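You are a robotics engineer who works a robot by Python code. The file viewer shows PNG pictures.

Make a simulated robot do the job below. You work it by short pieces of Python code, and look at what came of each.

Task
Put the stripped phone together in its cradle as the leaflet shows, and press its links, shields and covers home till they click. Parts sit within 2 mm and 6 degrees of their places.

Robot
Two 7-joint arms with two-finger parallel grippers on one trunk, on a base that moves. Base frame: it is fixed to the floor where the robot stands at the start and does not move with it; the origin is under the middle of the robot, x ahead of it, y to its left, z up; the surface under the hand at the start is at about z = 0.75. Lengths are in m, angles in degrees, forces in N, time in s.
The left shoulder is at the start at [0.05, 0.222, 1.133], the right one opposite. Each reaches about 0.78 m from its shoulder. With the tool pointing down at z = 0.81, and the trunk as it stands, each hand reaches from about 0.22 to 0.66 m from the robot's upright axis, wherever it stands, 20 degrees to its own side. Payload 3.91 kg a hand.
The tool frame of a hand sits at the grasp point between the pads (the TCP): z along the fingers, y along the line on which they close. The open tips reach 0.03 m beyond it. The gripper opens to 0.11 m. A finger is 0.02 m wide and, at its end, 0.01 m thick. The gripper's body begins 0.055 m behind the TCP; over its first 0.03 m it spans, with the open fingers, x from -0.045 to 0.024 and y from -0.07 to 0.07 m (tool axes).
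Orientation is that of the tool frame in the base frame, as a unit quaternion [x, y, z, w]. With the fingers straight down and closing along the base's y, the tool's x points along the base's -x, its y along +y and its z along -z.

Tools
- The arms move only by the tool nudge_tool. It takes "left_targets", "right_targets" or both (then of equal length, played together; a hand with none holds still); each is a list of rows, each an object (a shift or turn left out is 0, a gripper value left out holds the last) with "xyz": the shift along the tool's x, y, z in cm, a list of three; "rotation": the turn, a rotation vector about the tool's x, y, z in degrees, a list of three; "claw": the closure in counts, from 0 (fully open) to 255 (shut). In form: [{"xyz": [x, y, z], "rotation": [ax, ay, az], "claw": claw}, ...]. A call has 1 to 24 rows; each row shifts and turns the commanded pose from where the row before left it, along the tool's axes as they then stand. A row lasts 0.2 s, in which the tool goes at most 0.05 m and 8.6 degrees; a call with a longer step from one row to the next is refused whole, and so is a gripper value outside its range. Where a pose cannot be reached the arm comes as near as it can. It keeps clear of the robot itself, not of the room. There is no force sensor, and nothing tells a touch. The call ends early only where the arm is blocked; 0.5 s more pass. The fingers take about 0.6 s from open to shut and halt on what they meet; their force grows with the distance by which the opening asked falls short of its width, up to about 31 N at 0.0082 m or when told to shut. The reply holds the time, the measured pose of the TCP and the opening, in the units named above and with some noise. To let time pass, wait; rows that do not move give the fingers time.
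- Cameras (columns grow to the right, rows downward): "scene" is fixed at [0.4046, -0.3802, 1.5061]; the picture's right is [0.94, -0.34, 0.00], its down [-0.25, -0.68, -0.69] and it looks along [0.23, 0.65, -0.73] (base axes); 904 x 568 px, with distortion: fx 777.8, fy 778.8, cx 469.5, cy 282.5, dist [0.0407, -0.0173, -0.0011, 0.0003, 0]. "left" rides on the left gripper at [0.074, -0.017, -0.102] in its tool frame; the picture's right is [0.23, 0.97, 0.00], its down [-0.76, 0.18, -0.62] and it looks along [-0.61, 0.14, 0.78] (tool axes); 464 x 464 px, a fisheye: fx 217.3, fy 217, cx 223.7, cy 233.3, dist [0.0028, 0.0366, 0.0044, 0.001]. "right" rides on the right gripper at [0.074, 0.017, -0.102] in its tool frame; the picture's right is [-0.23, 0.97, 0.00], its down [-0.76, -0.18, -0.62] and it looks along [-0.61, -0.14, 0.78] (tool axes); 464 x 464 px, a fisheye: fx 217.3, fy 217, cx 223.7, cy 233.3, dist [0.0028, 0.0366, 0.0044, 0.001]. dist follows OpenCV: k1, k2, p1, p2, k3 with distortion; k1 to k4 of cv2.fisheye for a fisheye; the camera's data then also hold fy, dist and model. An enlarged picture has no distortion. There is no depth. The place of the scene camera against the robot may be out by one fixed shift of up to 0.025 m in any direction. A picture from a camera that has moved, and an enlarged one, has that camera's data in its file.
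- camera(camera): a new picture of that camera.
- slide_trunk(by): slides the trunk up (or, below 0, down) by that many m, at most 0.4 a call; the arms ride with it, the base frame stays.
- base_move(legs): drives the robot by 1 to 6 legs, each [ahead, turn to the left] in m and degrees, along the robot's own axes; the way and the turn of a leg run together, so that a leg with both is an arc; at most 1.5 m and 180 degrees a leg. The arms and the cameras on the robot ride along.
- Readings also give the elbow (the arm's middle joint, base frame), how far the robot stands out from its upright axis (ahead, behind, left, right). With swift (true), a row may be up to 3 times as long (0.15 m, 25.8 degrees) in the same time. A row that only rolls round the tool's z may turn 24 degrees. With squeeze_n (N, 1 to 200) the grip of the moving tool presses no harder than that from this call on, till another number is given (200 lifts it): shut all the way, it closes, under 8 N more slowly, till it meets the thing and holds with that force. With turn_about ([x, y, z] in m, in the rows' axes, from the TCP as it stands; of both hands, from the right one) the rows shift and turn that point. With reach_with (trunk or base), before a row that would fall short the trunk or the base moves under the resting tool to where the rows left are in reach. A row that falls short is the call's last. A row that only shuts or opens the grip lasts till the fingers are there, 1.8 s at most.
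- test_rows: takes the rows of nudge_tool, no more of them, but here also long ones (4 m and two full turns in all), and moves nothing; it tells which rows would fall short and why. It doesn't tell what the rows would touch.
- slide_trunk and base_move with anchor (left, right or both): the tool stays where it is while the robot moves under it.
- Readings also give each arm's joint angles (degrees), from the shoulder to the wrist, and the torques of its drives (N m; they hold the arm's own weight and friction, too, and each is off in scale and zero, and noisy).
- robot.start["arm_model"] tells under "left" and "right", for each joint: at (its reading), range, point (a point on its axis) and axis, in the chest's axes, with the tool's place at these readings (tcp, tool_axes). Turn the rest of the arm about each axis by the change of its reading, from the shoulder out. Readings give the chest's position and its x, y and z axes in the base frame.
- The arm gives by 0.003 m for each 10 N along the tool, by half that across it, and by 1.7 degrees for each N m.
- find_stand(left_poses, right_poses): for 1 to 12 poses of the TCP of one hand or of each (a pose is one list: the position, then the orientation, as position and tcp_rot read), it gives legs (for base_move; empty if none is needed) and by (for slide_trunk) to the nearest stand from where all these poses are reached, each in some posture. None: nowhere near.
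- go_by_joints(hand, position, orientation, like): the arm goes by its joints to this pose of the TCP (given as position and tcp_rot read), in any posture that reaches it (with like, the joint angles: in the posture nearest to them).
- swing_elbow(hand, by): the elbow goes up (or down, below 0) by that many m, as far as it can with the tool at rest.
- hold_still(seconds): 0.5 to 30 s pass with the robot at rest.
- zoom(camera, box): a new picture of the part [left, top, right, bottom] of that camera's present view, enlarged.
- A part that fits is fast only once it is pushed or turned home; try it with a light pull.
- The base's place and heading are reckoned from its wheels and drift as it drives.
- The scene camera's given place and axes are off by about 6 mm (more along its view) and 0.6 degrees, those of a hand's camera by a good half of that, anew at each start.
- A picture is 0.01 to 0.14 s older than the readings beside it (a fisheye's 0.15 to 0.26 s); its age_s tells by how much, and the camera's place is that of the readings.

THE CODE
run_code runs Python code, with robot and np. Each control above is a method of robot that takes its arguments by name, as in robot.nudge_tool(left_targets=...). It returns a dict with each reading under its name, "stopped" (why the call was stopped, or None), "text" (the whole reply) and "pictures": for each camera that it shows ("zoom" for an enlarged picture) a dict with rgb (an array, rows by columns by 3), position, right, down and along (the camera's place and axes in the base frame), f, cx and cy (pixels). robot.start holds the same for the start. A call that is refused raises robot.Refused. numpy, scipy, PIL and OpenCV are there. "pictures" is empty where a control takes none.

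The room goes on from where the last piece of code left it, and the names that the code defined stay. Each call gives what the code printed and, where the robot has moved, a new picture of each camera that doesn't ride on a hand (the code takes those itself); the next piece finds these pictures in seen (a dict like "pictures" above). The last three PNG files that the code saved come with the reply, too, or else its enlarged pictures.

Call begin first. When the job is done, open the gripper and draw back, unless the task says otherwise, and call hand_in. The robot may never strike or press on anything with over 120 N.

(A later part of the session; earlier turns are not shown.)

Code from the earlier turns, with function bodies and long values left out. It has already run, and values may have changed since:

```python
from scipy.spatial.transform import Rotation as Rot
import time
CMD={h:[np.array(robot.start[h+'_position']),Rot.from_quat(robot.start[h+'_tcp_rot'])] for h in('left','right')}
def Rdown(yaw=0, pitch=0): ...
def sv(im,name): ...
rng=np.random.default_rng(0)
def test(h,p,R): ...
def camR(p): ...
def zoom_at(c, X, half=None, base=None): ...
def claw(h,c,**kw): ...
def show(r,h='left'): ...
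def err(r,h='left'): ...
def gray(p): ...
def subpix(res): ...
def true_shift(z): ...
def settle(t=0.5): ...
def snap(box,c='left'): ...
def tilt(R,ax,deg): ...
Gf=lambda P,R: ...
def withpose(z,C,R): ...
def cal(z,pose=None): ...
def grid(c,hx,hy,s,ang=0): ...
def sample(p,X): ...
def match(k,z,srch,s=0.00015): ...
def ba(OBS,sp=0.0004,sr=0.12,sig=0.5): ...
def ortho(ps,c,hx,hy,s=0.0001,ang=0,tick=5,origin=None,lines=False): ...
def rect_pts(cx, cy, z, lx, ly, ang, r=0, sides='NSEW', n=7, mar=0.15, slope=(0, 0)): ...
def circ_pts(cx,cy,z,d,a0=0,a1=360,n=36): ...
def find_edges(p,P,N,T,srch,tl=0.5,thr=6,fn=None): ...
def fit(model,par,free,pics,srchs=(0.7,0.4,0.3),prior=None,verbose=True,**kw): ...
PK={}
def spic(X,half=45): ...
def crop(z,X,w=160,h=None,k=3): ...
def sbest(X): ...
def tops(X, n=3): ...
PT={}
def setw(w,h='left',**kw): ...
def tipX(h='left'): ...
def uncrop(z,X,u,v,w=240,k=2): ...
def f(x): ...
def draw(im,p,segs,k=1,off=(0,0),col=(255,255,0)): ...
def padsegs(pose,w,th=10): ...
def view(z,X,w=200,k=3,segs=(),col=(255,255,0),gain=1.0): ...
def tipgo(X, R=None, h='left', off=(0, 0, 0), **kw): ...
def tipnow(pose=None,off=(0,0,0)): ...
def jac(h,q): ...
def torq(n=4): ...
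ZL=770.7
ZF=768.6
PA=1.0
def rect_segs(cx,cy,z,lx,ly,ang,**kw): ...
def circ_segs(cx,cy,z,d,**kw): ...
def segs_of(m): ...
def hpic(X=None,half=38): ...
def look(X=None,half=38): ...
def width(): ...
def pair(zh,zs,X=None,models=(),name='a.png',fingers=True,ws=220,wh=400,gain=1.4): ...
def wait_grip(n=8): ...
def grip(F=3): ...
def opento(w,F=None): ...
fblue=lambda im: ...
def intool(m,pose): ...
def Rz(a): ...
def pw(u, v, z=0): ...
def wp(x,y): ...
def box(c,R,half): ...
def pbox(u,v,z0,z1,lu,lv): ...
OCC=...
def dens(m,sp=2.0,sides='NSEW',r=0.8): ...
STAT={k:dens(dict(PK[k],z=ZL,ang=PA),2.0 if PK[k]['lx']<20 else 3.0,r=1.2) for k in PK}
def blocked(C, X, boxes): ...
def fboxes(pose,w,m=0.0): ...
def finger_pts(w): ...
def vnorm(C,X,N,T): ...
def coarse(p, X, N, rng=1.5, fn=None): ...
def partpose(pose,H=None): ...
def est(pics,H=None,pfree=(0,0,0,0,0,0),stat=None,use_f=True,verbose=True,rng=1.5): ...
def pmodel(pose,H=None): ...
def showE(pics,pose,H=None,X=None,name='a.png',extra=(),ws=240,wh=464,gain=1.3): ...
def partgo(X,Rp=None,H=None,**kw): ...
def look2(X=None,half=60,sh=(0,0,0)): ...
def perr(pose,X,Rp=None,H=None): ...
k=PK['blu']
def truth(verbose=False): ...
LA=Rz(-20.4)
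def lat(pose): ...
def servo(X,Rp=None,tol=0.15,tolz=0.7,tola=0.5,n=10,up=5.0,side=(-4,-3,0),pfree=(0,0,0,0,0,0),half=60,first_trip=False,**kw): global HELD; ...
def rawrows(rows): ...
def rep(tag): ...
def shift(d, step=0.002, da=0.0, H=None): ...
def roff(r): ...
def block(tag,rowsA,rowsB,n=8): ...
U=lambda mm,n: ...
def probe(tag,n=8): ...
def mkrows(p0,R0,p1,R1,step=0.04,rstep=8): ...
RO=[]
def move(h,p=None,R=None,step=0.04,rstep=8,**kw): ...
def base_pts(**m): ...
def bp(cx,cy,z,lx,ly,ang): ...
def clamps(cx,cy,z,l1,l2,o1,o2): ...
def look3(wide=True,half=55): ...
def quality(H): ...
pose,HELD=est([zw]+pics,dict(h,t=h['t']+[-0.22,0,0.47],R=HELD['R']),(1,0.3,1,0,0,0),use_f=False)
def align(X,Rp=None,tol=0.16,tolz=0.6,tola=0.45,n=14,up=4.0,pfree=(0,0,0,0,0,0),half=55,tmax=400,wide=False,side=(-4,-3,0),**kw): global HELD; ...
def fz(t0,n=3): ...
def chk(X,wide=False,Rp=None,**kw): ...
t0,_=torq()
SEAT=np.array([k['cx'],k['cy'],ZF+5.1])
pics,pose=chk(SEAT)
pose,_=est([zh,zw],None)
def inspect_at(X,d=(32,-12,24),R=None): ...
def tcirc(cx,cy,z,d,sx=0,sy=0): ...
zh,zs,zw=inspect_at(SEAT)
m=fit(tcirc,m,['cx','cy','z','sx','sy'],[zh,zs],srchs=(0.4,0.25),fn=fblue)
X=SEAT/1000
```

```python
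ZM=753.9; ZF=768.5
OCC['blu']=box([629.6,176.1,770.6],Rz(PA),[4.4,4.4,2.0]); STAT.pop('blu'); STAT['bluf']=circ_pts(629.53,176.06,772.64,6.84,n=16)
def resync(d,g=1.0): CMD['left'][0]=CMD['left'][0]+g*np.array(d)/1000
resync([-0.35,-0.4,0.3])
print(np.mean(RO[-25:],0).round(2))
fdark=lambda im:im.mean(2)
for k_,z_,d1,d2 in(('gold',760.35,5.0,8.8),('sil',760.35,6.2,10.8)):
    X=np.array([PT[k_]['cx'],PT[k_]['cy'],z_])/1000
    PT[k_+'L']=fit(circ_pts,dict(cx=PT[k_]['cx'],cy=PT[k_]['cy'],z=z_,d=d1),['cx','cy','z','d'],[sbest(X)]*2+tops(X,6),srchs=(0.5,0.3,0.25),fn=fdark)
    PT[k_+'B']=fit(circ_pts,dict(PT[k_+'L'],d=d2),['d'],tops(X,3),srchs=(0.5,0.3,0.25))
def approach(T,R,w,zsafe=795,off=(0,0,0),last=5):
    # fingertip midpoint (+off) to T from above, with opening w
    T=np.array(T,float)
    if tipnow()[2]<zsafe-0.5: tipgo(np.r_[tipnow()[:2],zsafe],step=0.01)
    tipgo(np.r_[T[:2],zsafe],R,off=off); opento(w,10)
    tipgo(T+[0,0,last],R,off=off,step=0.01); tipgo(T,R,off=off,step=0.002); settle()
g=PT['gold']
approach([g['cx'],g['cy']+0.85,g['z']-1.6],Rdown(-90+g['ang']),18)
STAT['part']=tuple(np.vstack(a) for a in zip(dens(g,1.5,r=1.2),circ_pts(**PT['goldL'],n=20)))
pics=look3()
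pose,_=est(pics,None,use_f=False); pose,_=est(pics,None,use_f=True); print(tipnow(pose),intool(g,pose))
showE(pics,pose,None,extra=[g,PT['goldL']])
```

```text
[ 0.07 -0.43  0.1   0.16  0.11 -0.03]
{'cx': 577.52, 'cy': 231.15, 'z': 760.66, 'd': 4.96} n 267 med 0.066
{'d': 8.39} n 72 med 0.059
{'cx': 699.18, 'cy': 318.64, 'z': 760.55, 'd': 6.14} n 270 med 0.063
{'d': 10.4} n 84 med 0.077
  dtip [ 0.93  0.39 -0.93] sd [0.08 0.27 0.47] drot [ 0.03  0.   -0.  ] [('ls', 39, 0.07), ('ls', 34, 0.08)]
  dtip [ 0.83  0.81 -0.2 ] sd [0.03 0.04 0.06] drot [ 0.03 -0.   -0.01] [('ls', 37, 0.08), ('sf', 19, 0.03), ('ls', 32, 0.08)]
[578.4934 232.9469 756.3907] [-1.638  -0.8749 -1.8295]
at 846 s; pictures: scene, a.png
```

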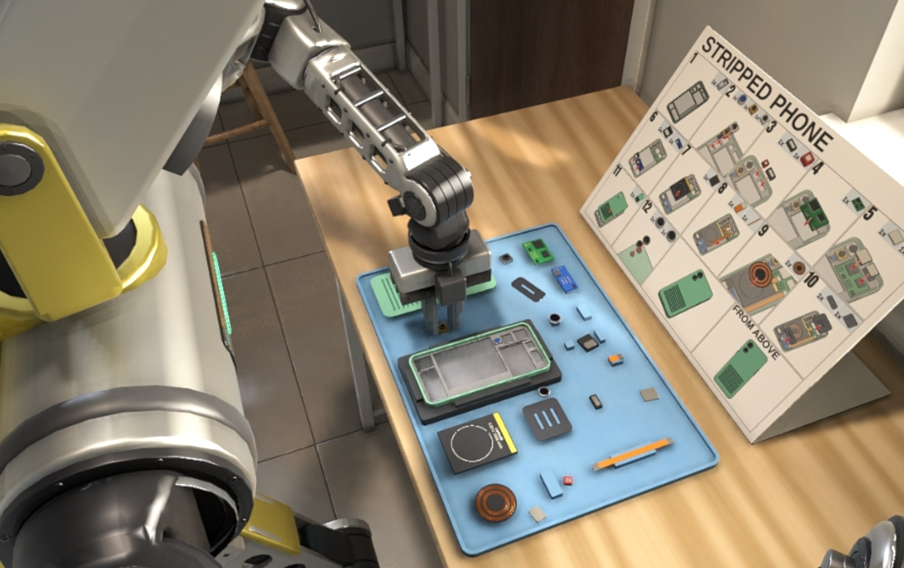

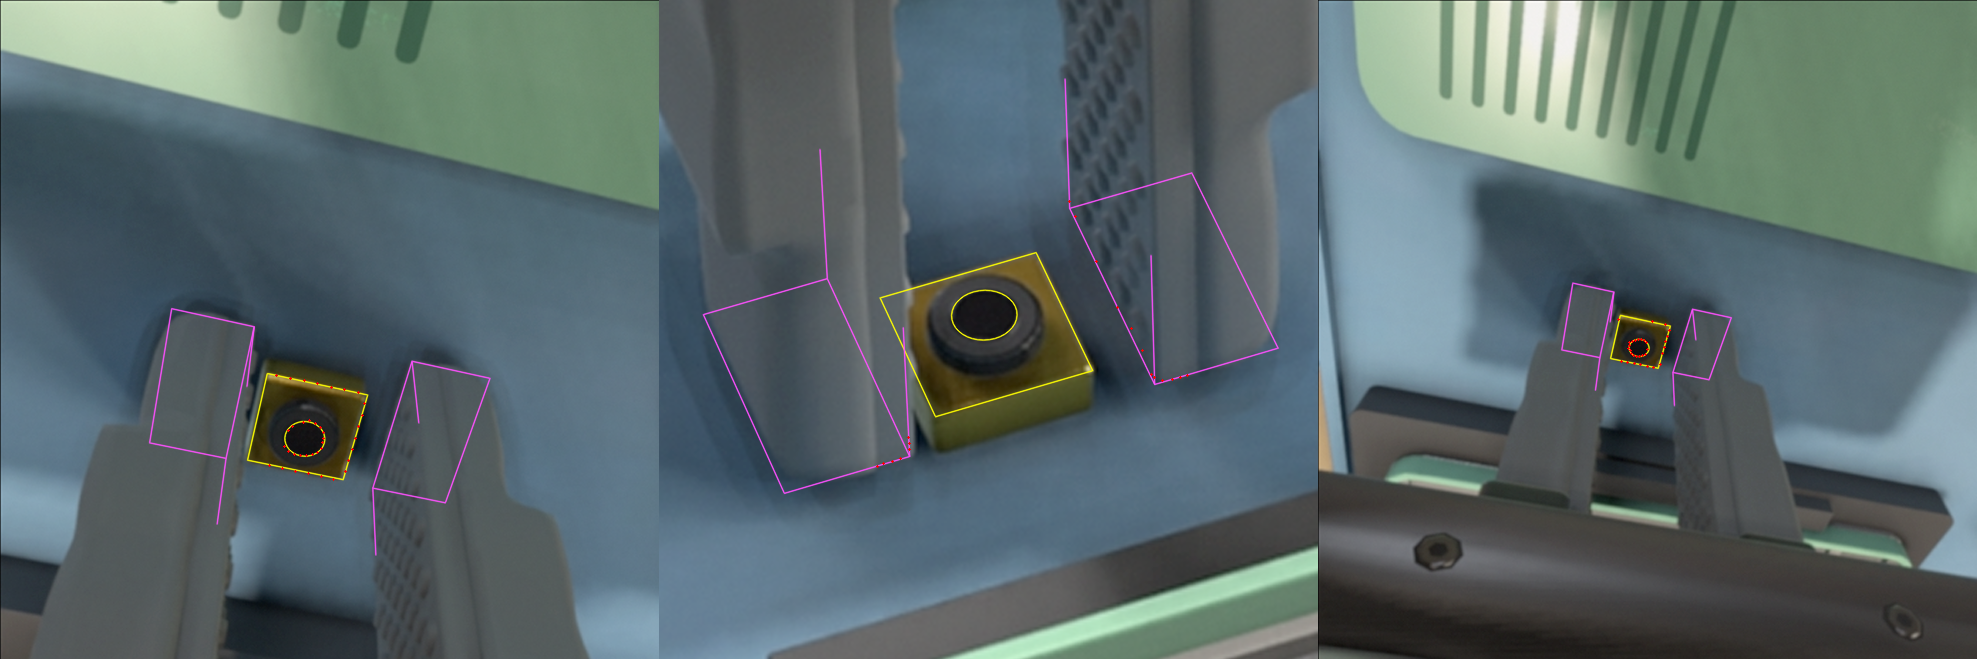

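```python
def centre(m,want,tol=(0.7,0.5,0.5),n=5,wide=False,**kw):
    want=np.array(want,float)
    for i in range(n):
        pics=look3(wide); pose,_=est(pics,None,use_f=True,verbose=(i==0),**kw); o=intool(m,pose); print(i,'in tool',o.round(2))
        if (np.abs(o-want)<tol).all() or i==n-1: break
        d=pose[1].apply(o-want)
        if np.linalg.norm(d)<1.1:
            shift([0,0,2.0]); shift(d+[0,0,-2.0])
        else: shift(d)
        settle()
    return pics,pose,o
def close_on(size,F=3):
    a=opento(size+1.0,10); b=opento(size-3.2,2); c=opento(max(0,size-7),F); print('widths',round(a,1),round(b,1),round(c,1)); return c
shift([-0.9,-0.8,0]); settle()
pics,pose,o=centre(g,[-0.85,0,-1.6])
close_on(13)
def cat(*S): return tuple(np.vstack(a) for a in zip(*S))
def cam_model(name,L,dl,db,hl,hb,o,pose,ang):
    m=dict(cx=0,cy=0,z=0,lx=L,ly=L,ang=0)
    return dict(name=name,t=np.array([o[0],0,o[2]]),R=pose[1].inv()*Rz(ang),pts=cat(dens(m,1.2,r=1.2),circ_pts(0,0,hl,dl,n=24)),
      segs=rect_segs(**m)+circ_segs(0,0,hl,dl),boxes=[([0,0,-hb/2],[L/2+.2,L/2+.2,hb/2]),([0,0,hl/2],[db/2,db/2,hl/2])],h=hb,
      self=lambda c,R:[box(c+R.apply([0,0,hl/2-0.1]),R,[db/2*0.9,db/2*0.9,hl/2-0.1])])
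HELD=cam_model('gold',12.65,4.96,8.4,2.35,4.3,o,pose,g['ang'])
STAT.pop('part')
shift([0,0,6],0.002); settle(); print(width())
shift([0,0,30],0.01)
k=PK['gold']; SEAT=np.array([k['cx'],k['cy'],ZF+4.3])
partgo(SEAT+[0,0,20]); partgo(SEAT+[0,0,6],step=0.004); settle()
pics=look3()+[hpic()]; pose,h=est(pics,HELD,(0.5,0.2,0.4,2,2,1),use_f=False)
showE([pics[3],pics[1]],pose,h,extra=[dict(k,z=ZL)])
```

```text
dtip [ 1.83  0.57 -0.21] sd [0.04 0.04 0.06] drot [ 0.02  0.01 -0.01] [('ls', 37, 0.08), ('sf', 23, 0.04)]
0 in tool [-0.59 -0.97 -1.84]
1 in tool [-1.15  0.69 -1.28]
2 in tool [-0.78 -0.17 -1.76]
widths 15.0 12.9 12.9
12.9
  dtip [0.85 1.17 0.31] sd [0.03 0.05 0.09] drot [0.03 0.08 0.05] [('ls', 70, 0.11), ('lp', 49, 0.08), ('sp', 41, 0.05), ('ls', 131, 0.07), ('lp', 36, 0.08), ('ls', 49, 0.1), ('lp', 44, 0.07)]
  part in tool [-1.13 -0.09 -1.86] dR [ 0.72 -1.08  0.13] sd [0.06 0.03 0.09 0.51 0.39 0.4 ]
at 861 s; pictures: scene, a.png
```

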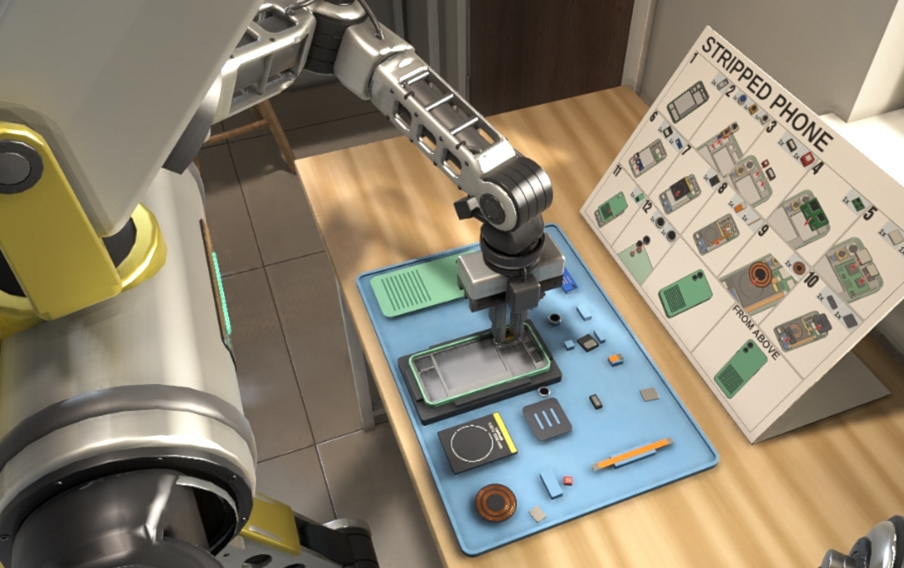

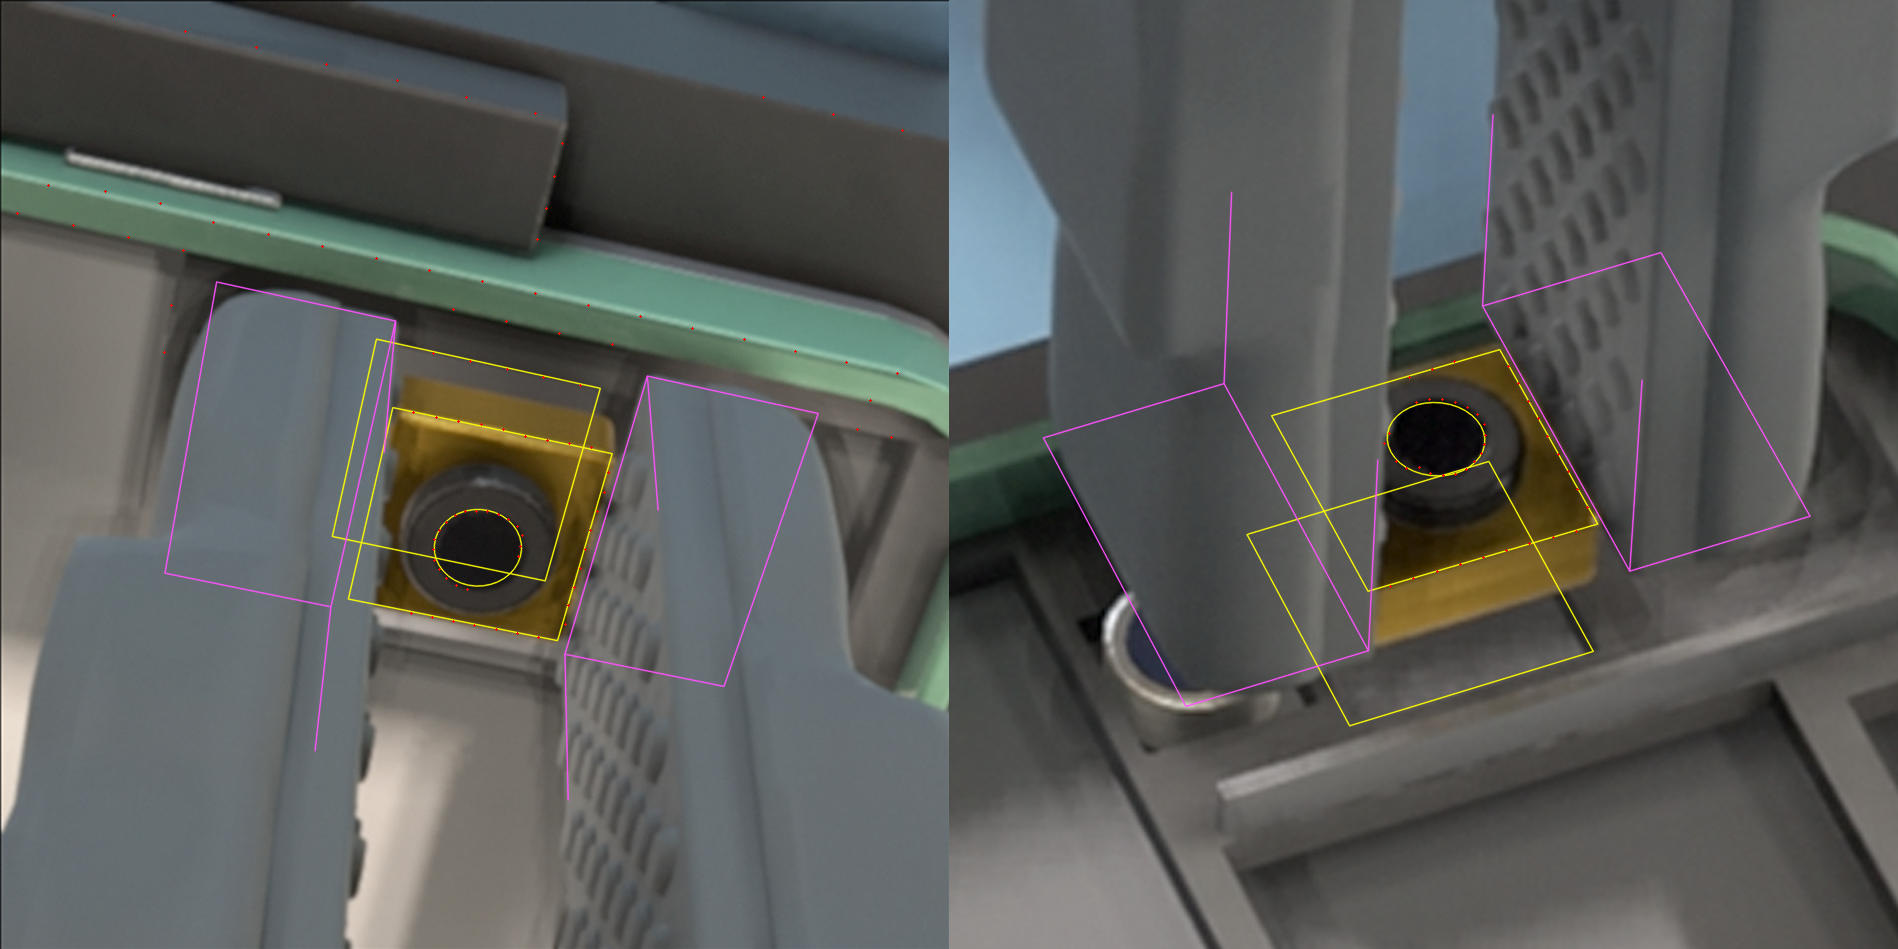

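```python
def patch_const(fn,old,new):
    import types
    def pc(code): return code.replace(co_consts=tuple(pc(c) if isinstance(c,types.CodeType) else (new if (isinstance(c,float) and c==old) else c) for c in code.co_consts))
    fn.__code__=pc(fn.__code__)
patch_const(est,0.12,0.25); patch_const(est,0.7,1.0)
pose,h=est(pics,HELD,(0.5,0.2,0.4,1,1,1),use_f=False)
print(np.array(RO[-12:]).round(1))
HELD=h; resync([0.7,0.7,0.2])
c,R=partpose(CMD['left']); CMD['left'][1]=Rot.from_rotvec(np.radians([0.12,0.1,0]))*CMD['left'][1]
HELD['R']=Rot.from_euler('z',0.0)*HELD['R']
print(np.degrees((partpose(CMD['left'])[1]*Rz(-PA)).as_rotvec()))
TG=SEAT+[0,0,2.2+1.2]; partgo(TG,step=0.002)
pics,pose,ok=align(TG)
showE(pics[:2],pose,HELD,extra=[dict(k,z=ZL)])
```

```text
dtip [0.92 1.17 0.29] sd [0.04 0.05 0.1 ] drot [0.09 0.16 0.04] [('ls', 70, 0.1), ('lp', 50, 0.11), ('sp', 41, 0.07), ('ls', 131, 0.06), ('lp', 34, 0.08), ('ls', 49, 0.11), ('lp', 47, 0.08)]
  part in tool [-1.06  0.   -1.98] dR [-0.54 -0.61 -0.48] sd [0.06 0.03 0.1  0.54 0.4  0.4 ]
[[ 0.2 -0.1  1.2  0.2  0.2  0.1]
 [ 1.1  0.3 -0.3  0.2  0.2  0.1]
 [ 2.4  0.8  0.8  0.2  0.2  0.1]
 [ 2.4  1.3 -0.6  0.2  0.   0.1]
 [ 2.6 -0.7 -0.7  0.2  0.   0.1]
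 [ 2.2  0.5  0.3  0.2  0.2  0.1]
 [ 2.6  1.8  0.5  0.2  0.   0.1]
 [ 1.5  0.9 -0.4  0.2  0.2  0.1]
 [ 1.3  0.6 -0.7  0.2  0.   0.1]
 [ 2.7  0.6 -0.4  0.2  0.   0.1]
 [-0.1  0.3  0.4  0.2  0.  -0. ]
 [ 1.9  1.2  0.2  0.2  0.2 -0. ]]
[-0.4962 -0.4552  0.4555]
  dtip [ 0.64 -0.11 -0.33] sd [0.04 0.03 0.04] drot [-0.09  0.12 -0.04] [('ls', 69, 0.14), ('lp', 48, 0.12), ('sp', 39, 0.06), ('ls', 131, 0.06), ('lp', 26, 0.08)]
0 err [ 0.64 -0.13 -0.37] [-0.09  0.08 -0.09] dtip [ 0.64 -0.11 -0.33] grid [0.91 0.33 0.86] 
1 err [-0.27  0.58  0.12] [-0.02 -0.01 -0.22] dtip [ 0.33  0.39 -0.24] grid [0.81 0.66 0.35] 
2 err [-0.48 -0.57  0.42] [-0.08 -0.05 -0.35] dtip [ 0.04 -0.46  0.15] grid [0.04 0.52 0.65] 
3 err [-0.4  -0.29 -0.09] [-0.01 -0.05  0.1 ] dtip [-0.09 -0.39 -0.25] grid [0.   0.8  0.14] 
4 err [-0.42 -0.23  0.6 ] [-0.    0.01  0.2 ] dtip [-0.22 -0.42  0.44] grid [0.95 0.85 0.84] 
5 err [-0.33 -0.46 -0.15] [-0.04 -0.13  0.08] dtip [-0.22 -0.66 -0.21] grid [0.13 0.67 0.08] 
6 err [ 0.33  0.58 -0.15] [-0.17  0.09  0.15] dtip [ 0.22  0.29 -0.21] grid [0.36 0.88 0.08] 
7 err [-0.39  0.67  0.27] [-0.07 -0.05  0.13] dtip [-0.4   0.36  0.21] grid [0.66 0.69 0.5 ] 
8 err [-0.12  0.21 -0.17] [-0.06 -0.03  0.17] dtip [-0.22  0.01 -0.12] grid [0.08 0.37 0.07] 
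9 err [0.52 0.09 0.18] [-0.01  0.03  0.29] dtip [0.41 0.   0.22] grid [0.71 0.49 0.41] 
10 err [ 0.11 -0.67  0.31] [-0.06 -0.06  0.09] dtip [ 0.02 -0.66  0.25] grid [0.62 0.64 0.54] 
11 err [ 0.03  0.25 -0.  ] [-0.04  0.07  0.24] dtip [0.01 0.26 0.04] grid [0.19 0.46 0.23] 
12 err [-0.29 -0.32 -0.45] [-0.06  0.06  0.11] dtip [-0.28 -0.33 -0.31] grid [0.12 0.81 0.78] 
13 err [-0.76  0.25  0.03] [-0.1   0.01  0.16] dtip [-0.77  0.04  0.07] grid [0.46 0.17 0.26]
at 901 s; pictures: scene, a.png
```

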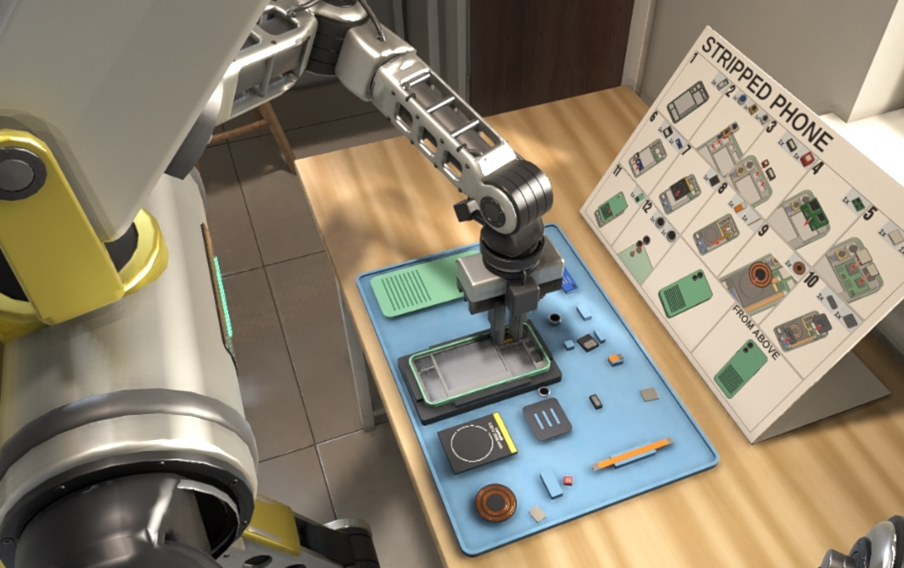

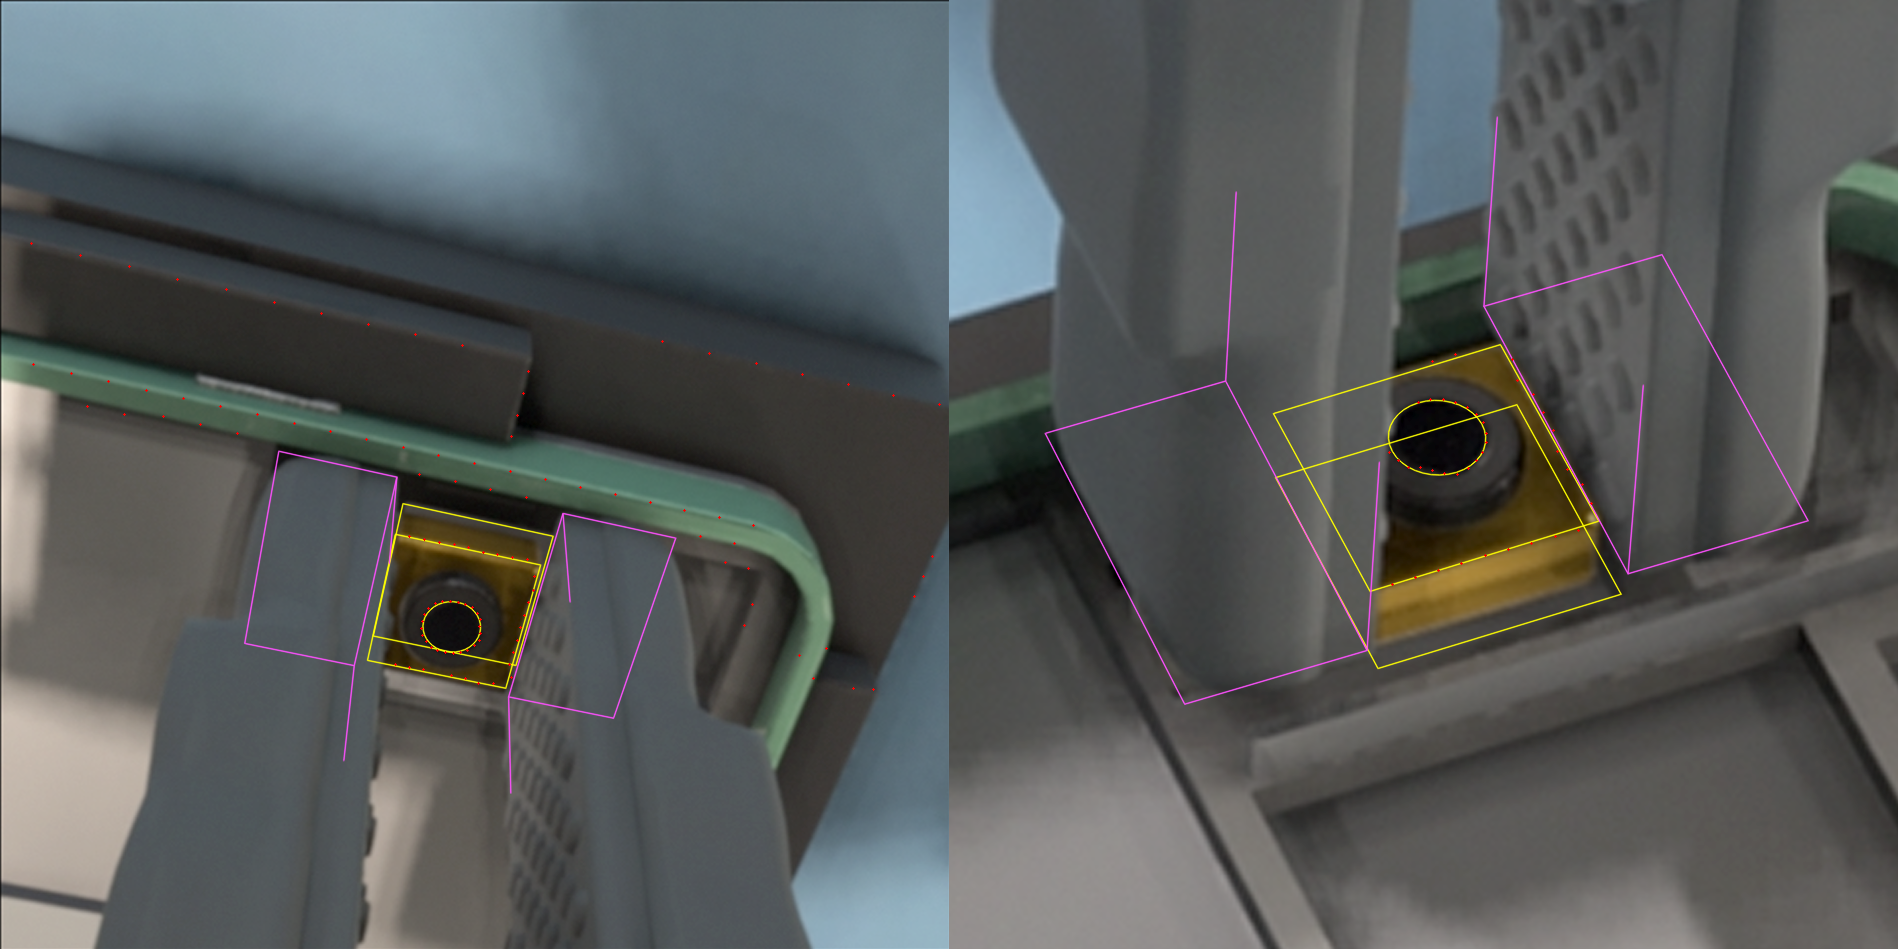

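```python
shift([0,0,5],0.002); settle()
def rep(tag):
    r=settle(); pics=look3(False); pose,h=est(pics,HELD,use_f=False,verbose=False)
    print(tag,LA.inv().apply(tipnow(pose)-tipnow()).round(2),np.degrees((pose[1]*CMD['left'][1].inv()).as_rotvec()).round(2),r['chest position'][2])
rep('start')
for nm,v in (('a2',[2,0,0]),('a6',[6,0,0]),('b2',[0,-2,0]),('b6',[0,-6,0]),('z2',[0,0,2]),('z6',[0,0,6])):
    for i in range(4):
        d=LA.apply(v); shift(d,0.04); shift(-d,0.04); rep(nm)
sv(np.zeros((8,8,3),np.uint8),'a.png')
```

```text
start [-0.08 -0.14  0.03] [-0.19  0.21 -0.19] 1.1326
a2 [-0.09 -0.21  0.04] [-0.09  0.22  0.05] 1.1326
a2 [-0.11 -0.23  0.03] [-0.07  0.23  0.06] 1.1326
a2 [-0.15 -0.27  0.  ] [-0.1   0.21 -0.02] 1.1326
a2 [-0.01 -0.34  0.08] [-0.08  0.21 -0.  ] 1.1326
a6 [ 0.23 -0.3   0.23] [-0.06  0.22  0.03] 1.1326
a6 [-0.07 -0.44  0.42] [-0.16  0.2  -0.17] 1.1326
a6 [0.25 0.17 0.2 ] [-0.17  0.22 -0.1 ] 1.1326
a6 [ 0.5  -0.12  0.29] [-0.2   0.28 -0.19] 1.1326
b2 [-0.55 -0.22  0.43] [-0.04  0.2   0.05] 1.1326
b2 [ 0.49 -0.19  0.47] [-0.05  0.22  0.03] 1.1326
b2 [ 0.52 -0.13  0.45] [-0.05  0.24  0.01] 1.1326
b2 [-0.55 -0.05  0.41] [-0.2   0.2  -0.15] 1.1326
b6 [-0.07  0.2  -0.28] [-0.04  0.22  0.05] 1.1326
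b6 [-0.14 -0.33 -0.38] [-0.19  0.19 -0.12] 1.1326
b6 [-0.26 -0.08 -0.4 ] [-0.13  0.11 -0.18] 1.1326
b6 [-0.26 -0.56 -0.38] [-0.16  0.1  -0.11] 1.1326
z2 [-0.08  0.41  0.33] [-0.08  0.22 -0.  ] 1.1326
z2 [-0.17  0.37 -0.33] [-0.19  0.17 -0.17] 1.1326
z2 [-0.09  0.38  0.33] [-0.22  0.23 -0.2 ] 1.1326
z2 [-0.16  0.26 -0.27] [-0.04  0.19  0.01] 1.1326
z6 [-0.11  0.2   0.25] [-0.08  0.17  0.02] 1.1326
z6 [-0.19  0.01  0.43] [-0.11  0.19 -0.08] 1.1303
z6 [-0.38  0.11 -0.33] [-0.17  0.15 -0.14] 1.1303
z6 [-0.37 -0.01  0.14] [-0.12  0.14 -0.1 ] 1.1303
at 941 s; pictures: scene, a.png
```

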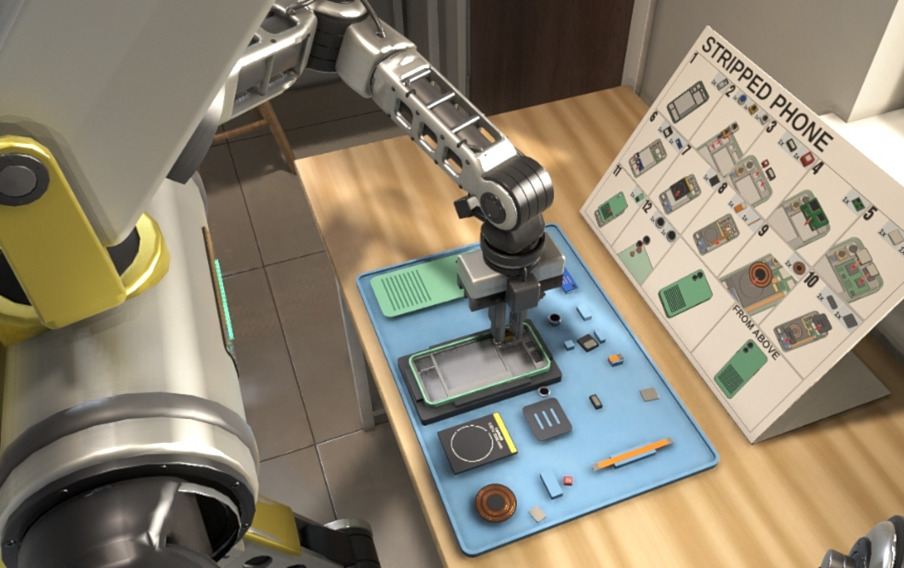

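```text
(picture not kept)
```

```python
def align(X,Rp=None,tol=0.19,tolz=0.65,tola=0.5,n=30,up=4.0,pfree=(0,0,0,0,0,0),half=55,tmax=400,wide=False,side=(-4,-3,0),quiet=False,**kw):
    global HELD
    X=np.array(X,float); Rp=Rz(PA) if Rp is None else Rp; t0=time.time(); tol=np.ones(2)*tol; PR=Rz(PA).inv(); q0=None; ok=False; out=[]
    for i in range(n):
        settle(); pics=look3(wide or i==0,half); pose,h=est(pics,HELD,pfree,verbose=(i==0),**{'use_f':False,**kw})
        q=quality(h); q0=q0 or q
        if any(pfree): HELD=h; pfree=(0,)*6
        e,a=perr(pose,X,Rp,h); ep=PR.apply(e); dt=tipnow(pose)-tipnow()
        ok=(np.abs(ep[:2])<tol).all() and abs(e[2])<tolz and abs(a[2])<tola
        out.append('%d: %.2f %.2f %.2f a%.1f'%(i,*ep,a[2]))
        if any(q.get(g,0)<0.55*q0[g] for g in q0 if g!='ls' and q0[g]>8) or q.get('lp',0)<8 or q.get('ls',0)<25 or np.abs(dt).max()>1.8: print('BAD MATCH',q,q0,dt); ok=False; break
        # the true command lies within half a grid step of the hand: pull my record toward it
        dl=LA.inv().apply(dt); corr=LA.apply(0.2*dl+0.8*(dl-np.clip(dl,-0.5,0.5))); resync(corr); dt=dt-corr
        if ok or i==n-1 or time.time()-t0>tmax: break
        nl=LA.apply(np.round(LA.inv().apply(e))); rs=PR.apply(e-nl)
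        if abs(e[2])<tolz: nl[2]=0
        if (np.abs(rs[:2])<tol).all() and abs(a[2])<tola:
            shift(-nl+dt*0.6)
        elif (np.abs(rs[:2])<tol+0.12).all() and abs(a[2])<tola:
            d=-nl+dt*0.6; shift([d[0],d[1],up],0.04); shift([0,0,d[2]-up],0.0025)
        else:
            d=-e+dt; s_=np.array(side)*rng.uniform(0.9,1.3)
            shift([0,0,up],0.004); shift(s_,0.04); shift(-s_+[d[0],d[1],0],0.04,-a[2] if abs(a[2])>=tola*0.7 else 0,HELD); shift([0,0,d[2]-up],0.002)
    print(' | '.join(out),'OK' if ok else 'NOT OK','dt',dt.round(2),'tilt',a[:2].round(2),round(time.time()-t0))
    return pics,pose,ok
partgo(TG,step=0.002)
pics,pose,ok=align(TG)
showE(pics[:2],pose,HELD,extra=[dict(k,z=ZL)])
```

```text
dtip [-0.35  0.28 -0.09] sd [0.04 0.03 0.04] drot [-0.1   0.12 -0.01] [('ls', 60, 0.16), ('lp', 49, 0.14), ('sp', 39, 0.08), ('ls', 124, 0.07), ('lp', 25, 0.05)]
0: -0.34 0.28 -0.13 a-0.1 | 1: -0.03 0.05 -0.61 a-0.4 OK dt [-0.04  0.   -0.4 ] tilt [-0.02 -0.08] 20
at 945 s; pictures: scene, a.png
```

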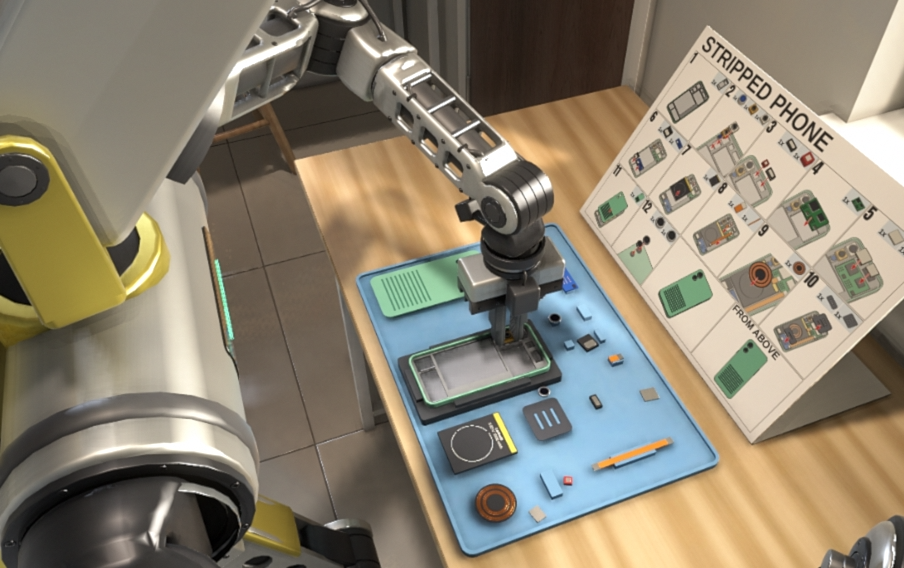

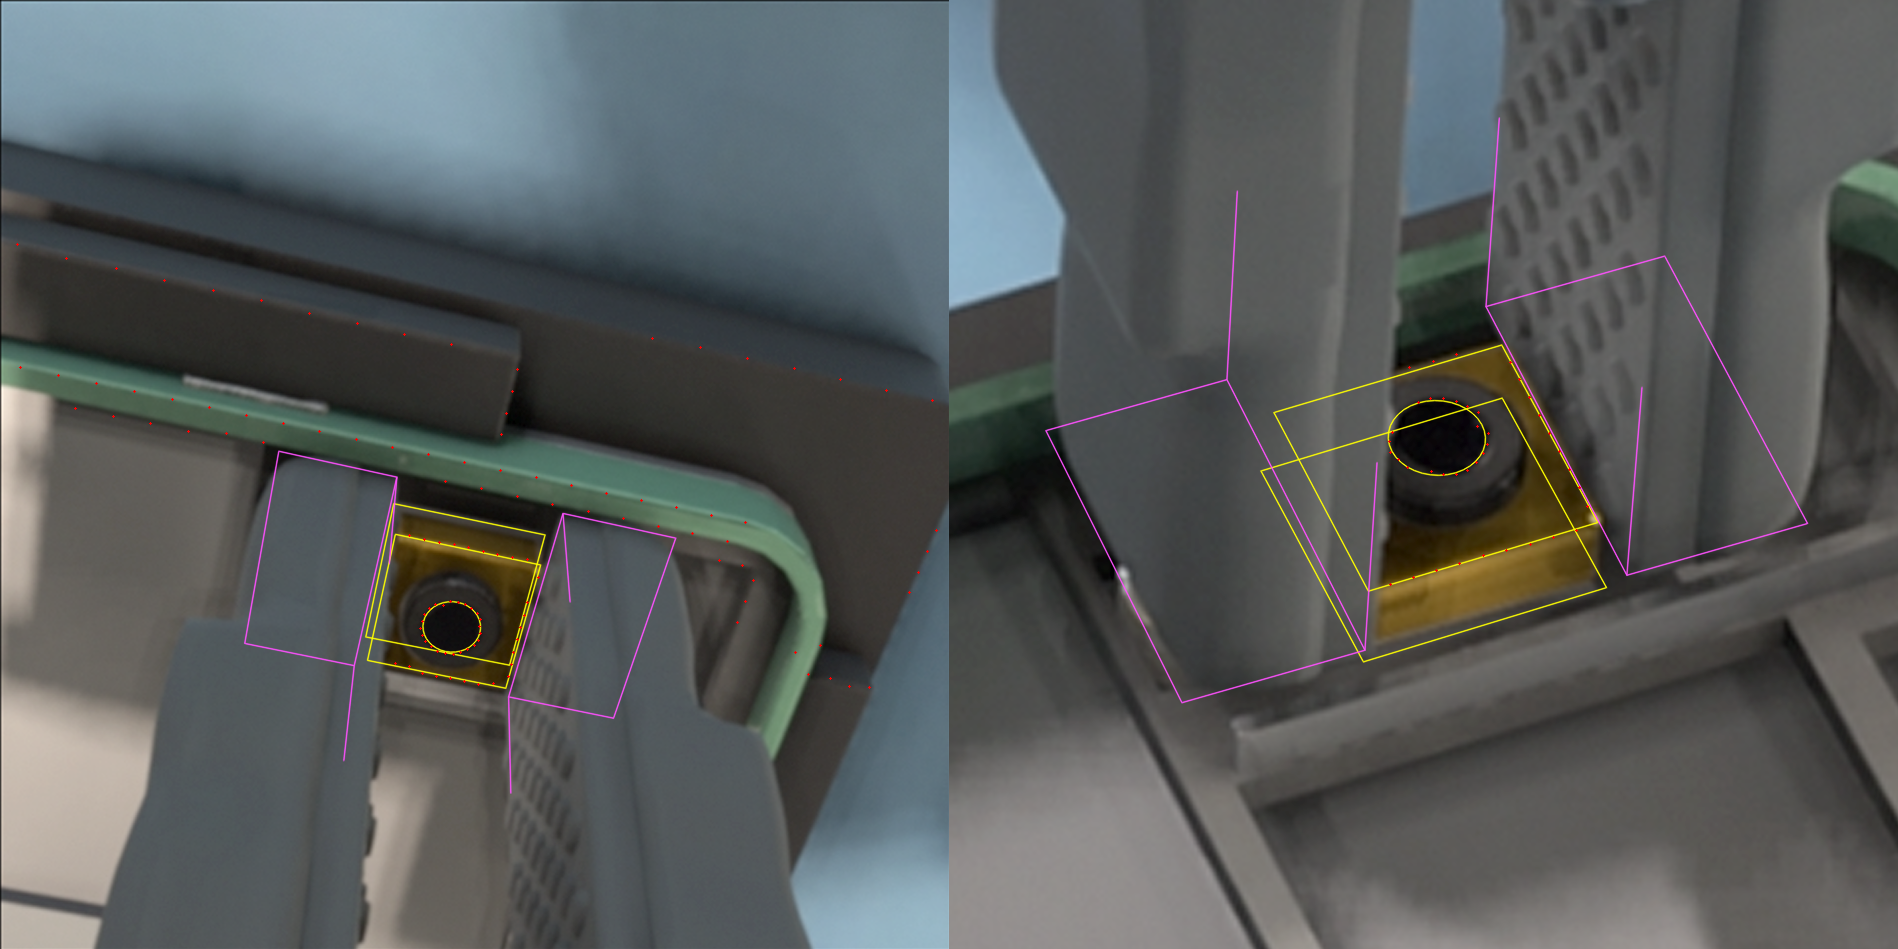

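```python
t0,_=torq(3); shift([0,0,-1.0]); F=fz(t0); print('F',F.round(1))
pics,pose=chk(SEAT)
e,_=perr(pose,SEAT)
if np.abs(e[:2]).max()<0.26 and F[2]<2.5:
    print(opento(16.5,3)); shift([0,0,12],0.003)
    zh,zs,zw=inspect_at(SEAT,(30,-12,24))
    def camm(cx,cy,z,ang,L,dl,hl,sx=0,sy=0):
        P,N,T=cat(dens(dict(cx=0,cy=0,z=0,lx=L,ly=L,ang=0),1.2,r=1.2),circ_pts(0,0,hl,dl,n=24))
        R=Rot.from_rotvec(np.radians([sy,-sx,0]))*Rz(ang); return np.array([cx,cy,z])/1000+R.apply(P),R.apply(N),R.apply(T)
    m=fit(camm,dict(cx=SEAT[0],cy=SEAT[1],z=SEAT[2],ang=PA,L=12.65,dl=4.96,hl=2.35,sx=0,sy=0),['cx','cy','z','ang','sx','sy'],[zh,zs],srchs=(0.8,0.4,0.25)); print(SEAT)
    X=SEAT/1000
    sv(np.hstack([view(zh,X,300,3,rect_segs(m['cx'],m['cy'],m['z'],12.65,12.65,m['ang'])),view(zs,X,180,5)]),'a.png')
```

```text
F [ 0.2  0.  -0.2]
  dtip [ 0.03  0.13 -0.1 ] sd [0.05 0.04 0.05] drot [-0.05  0.04 -0.23] [('ls', 67, 0.1), ('lp', 48, 0.14), ('sp', 41, 0.08)]
err [0.05 0.19 2.09] [-0.05 -0.01 -0.27]
17.0
  dtip [-0.53  0.04  0.56] sd [0.03 0.04 0.09] drot [ 0.16 -0.13  0.02] [('ls', 157, 0.07), ('ls', 395, 0.07)]
{'cx': 642.73, 'cy': 176.36, 'z': 772.99, 'ang': 0.79, 'sx': -0.25, 'sy': -1.36} n 112 med 0.069
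[642.4343 176.3466 772.8   ]
at 954 s; pictures: scene, a.png
```

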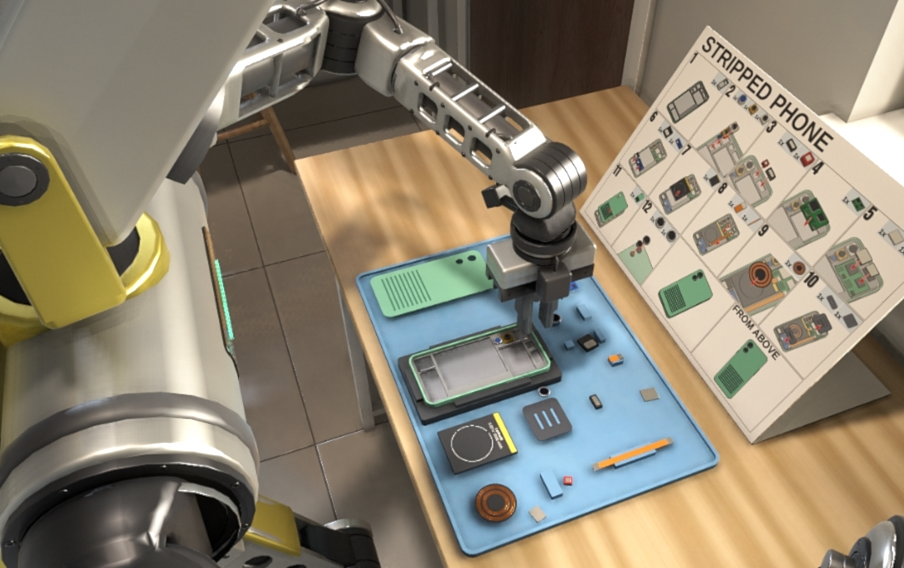

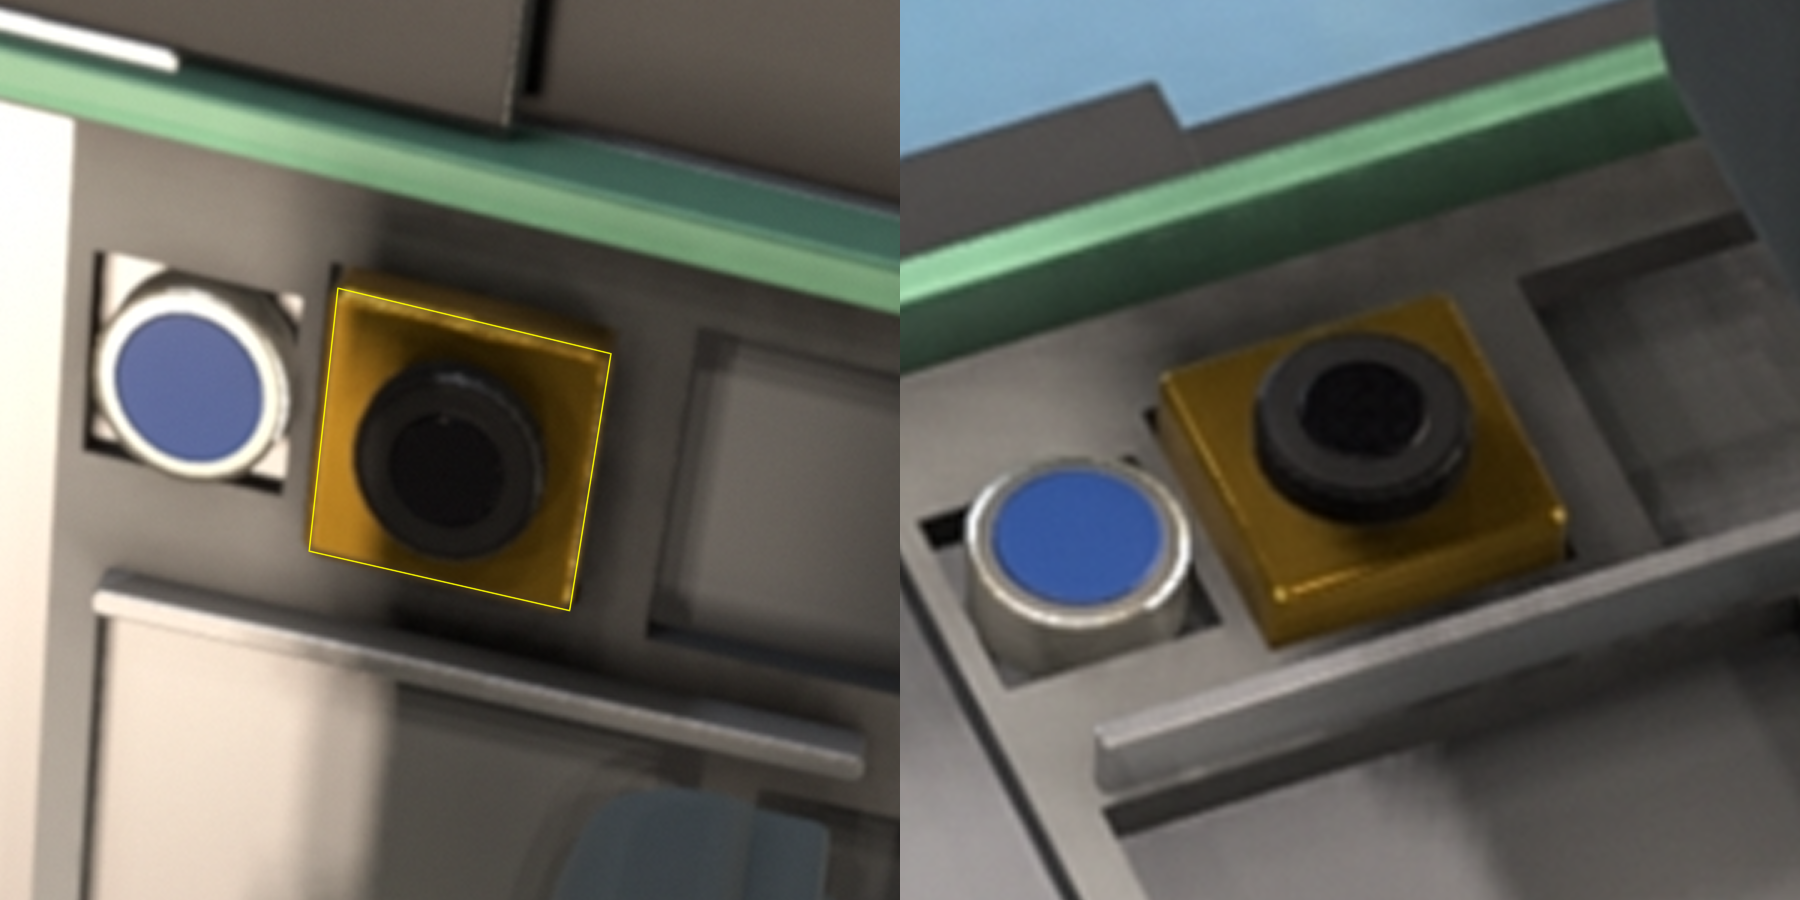

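```python
def placed(name,m,L=None,top=None,extra=None):
    STAT.pop(name,None)
    OCC[name]=box([m['cx'],m['cy'],(m['z']+ZF)/2-0.05],Rz(m['ang']),[m['lx']/2,m['ly']/2,(m['z']-ZF)/2-0.05])
placed('gold',dict(m,lx=12.7,ly=12.7)); OCC['goldL']=box([m['cx'],m['cy'],774.1],Rz(0),[4,4,1.1])
STAT['goldf']=cat(dens(dict(m,lx=12.65,ly=12.65),2,r=1.2),circ_pts(m['cx'],m['cy'],m['z']+2.35,4.96,n=12))
g=PT['sil']; g.update(cx=699.15,cy=318.55,z=758.4)
approach([g['cx'],g['cy'],g['z']+0.7],Rdown(-90+g['ang']),15.5)
STAT['part']=cat(dens(g,1.5,r=1.2),circ_pts(**PT['silL'],n=20))
pics,pose,o=centre(g,[0,0,0.55],tol=(1.5,0.45,0.4),n=7)
showE(pics,pose,None,extra=[g,PT['silL']])
```

```text
dtip [-0.15 -0.74 -0.19] sd [0.04 0.04 0.07] drot [ 0.03  0.07 -0.06] [('ls', 42, 0.06), ('sf', 15, 0.05)]
0 in tool [0.71 0.29 0.49]
at 960 s; pictures: scene, a.png
```

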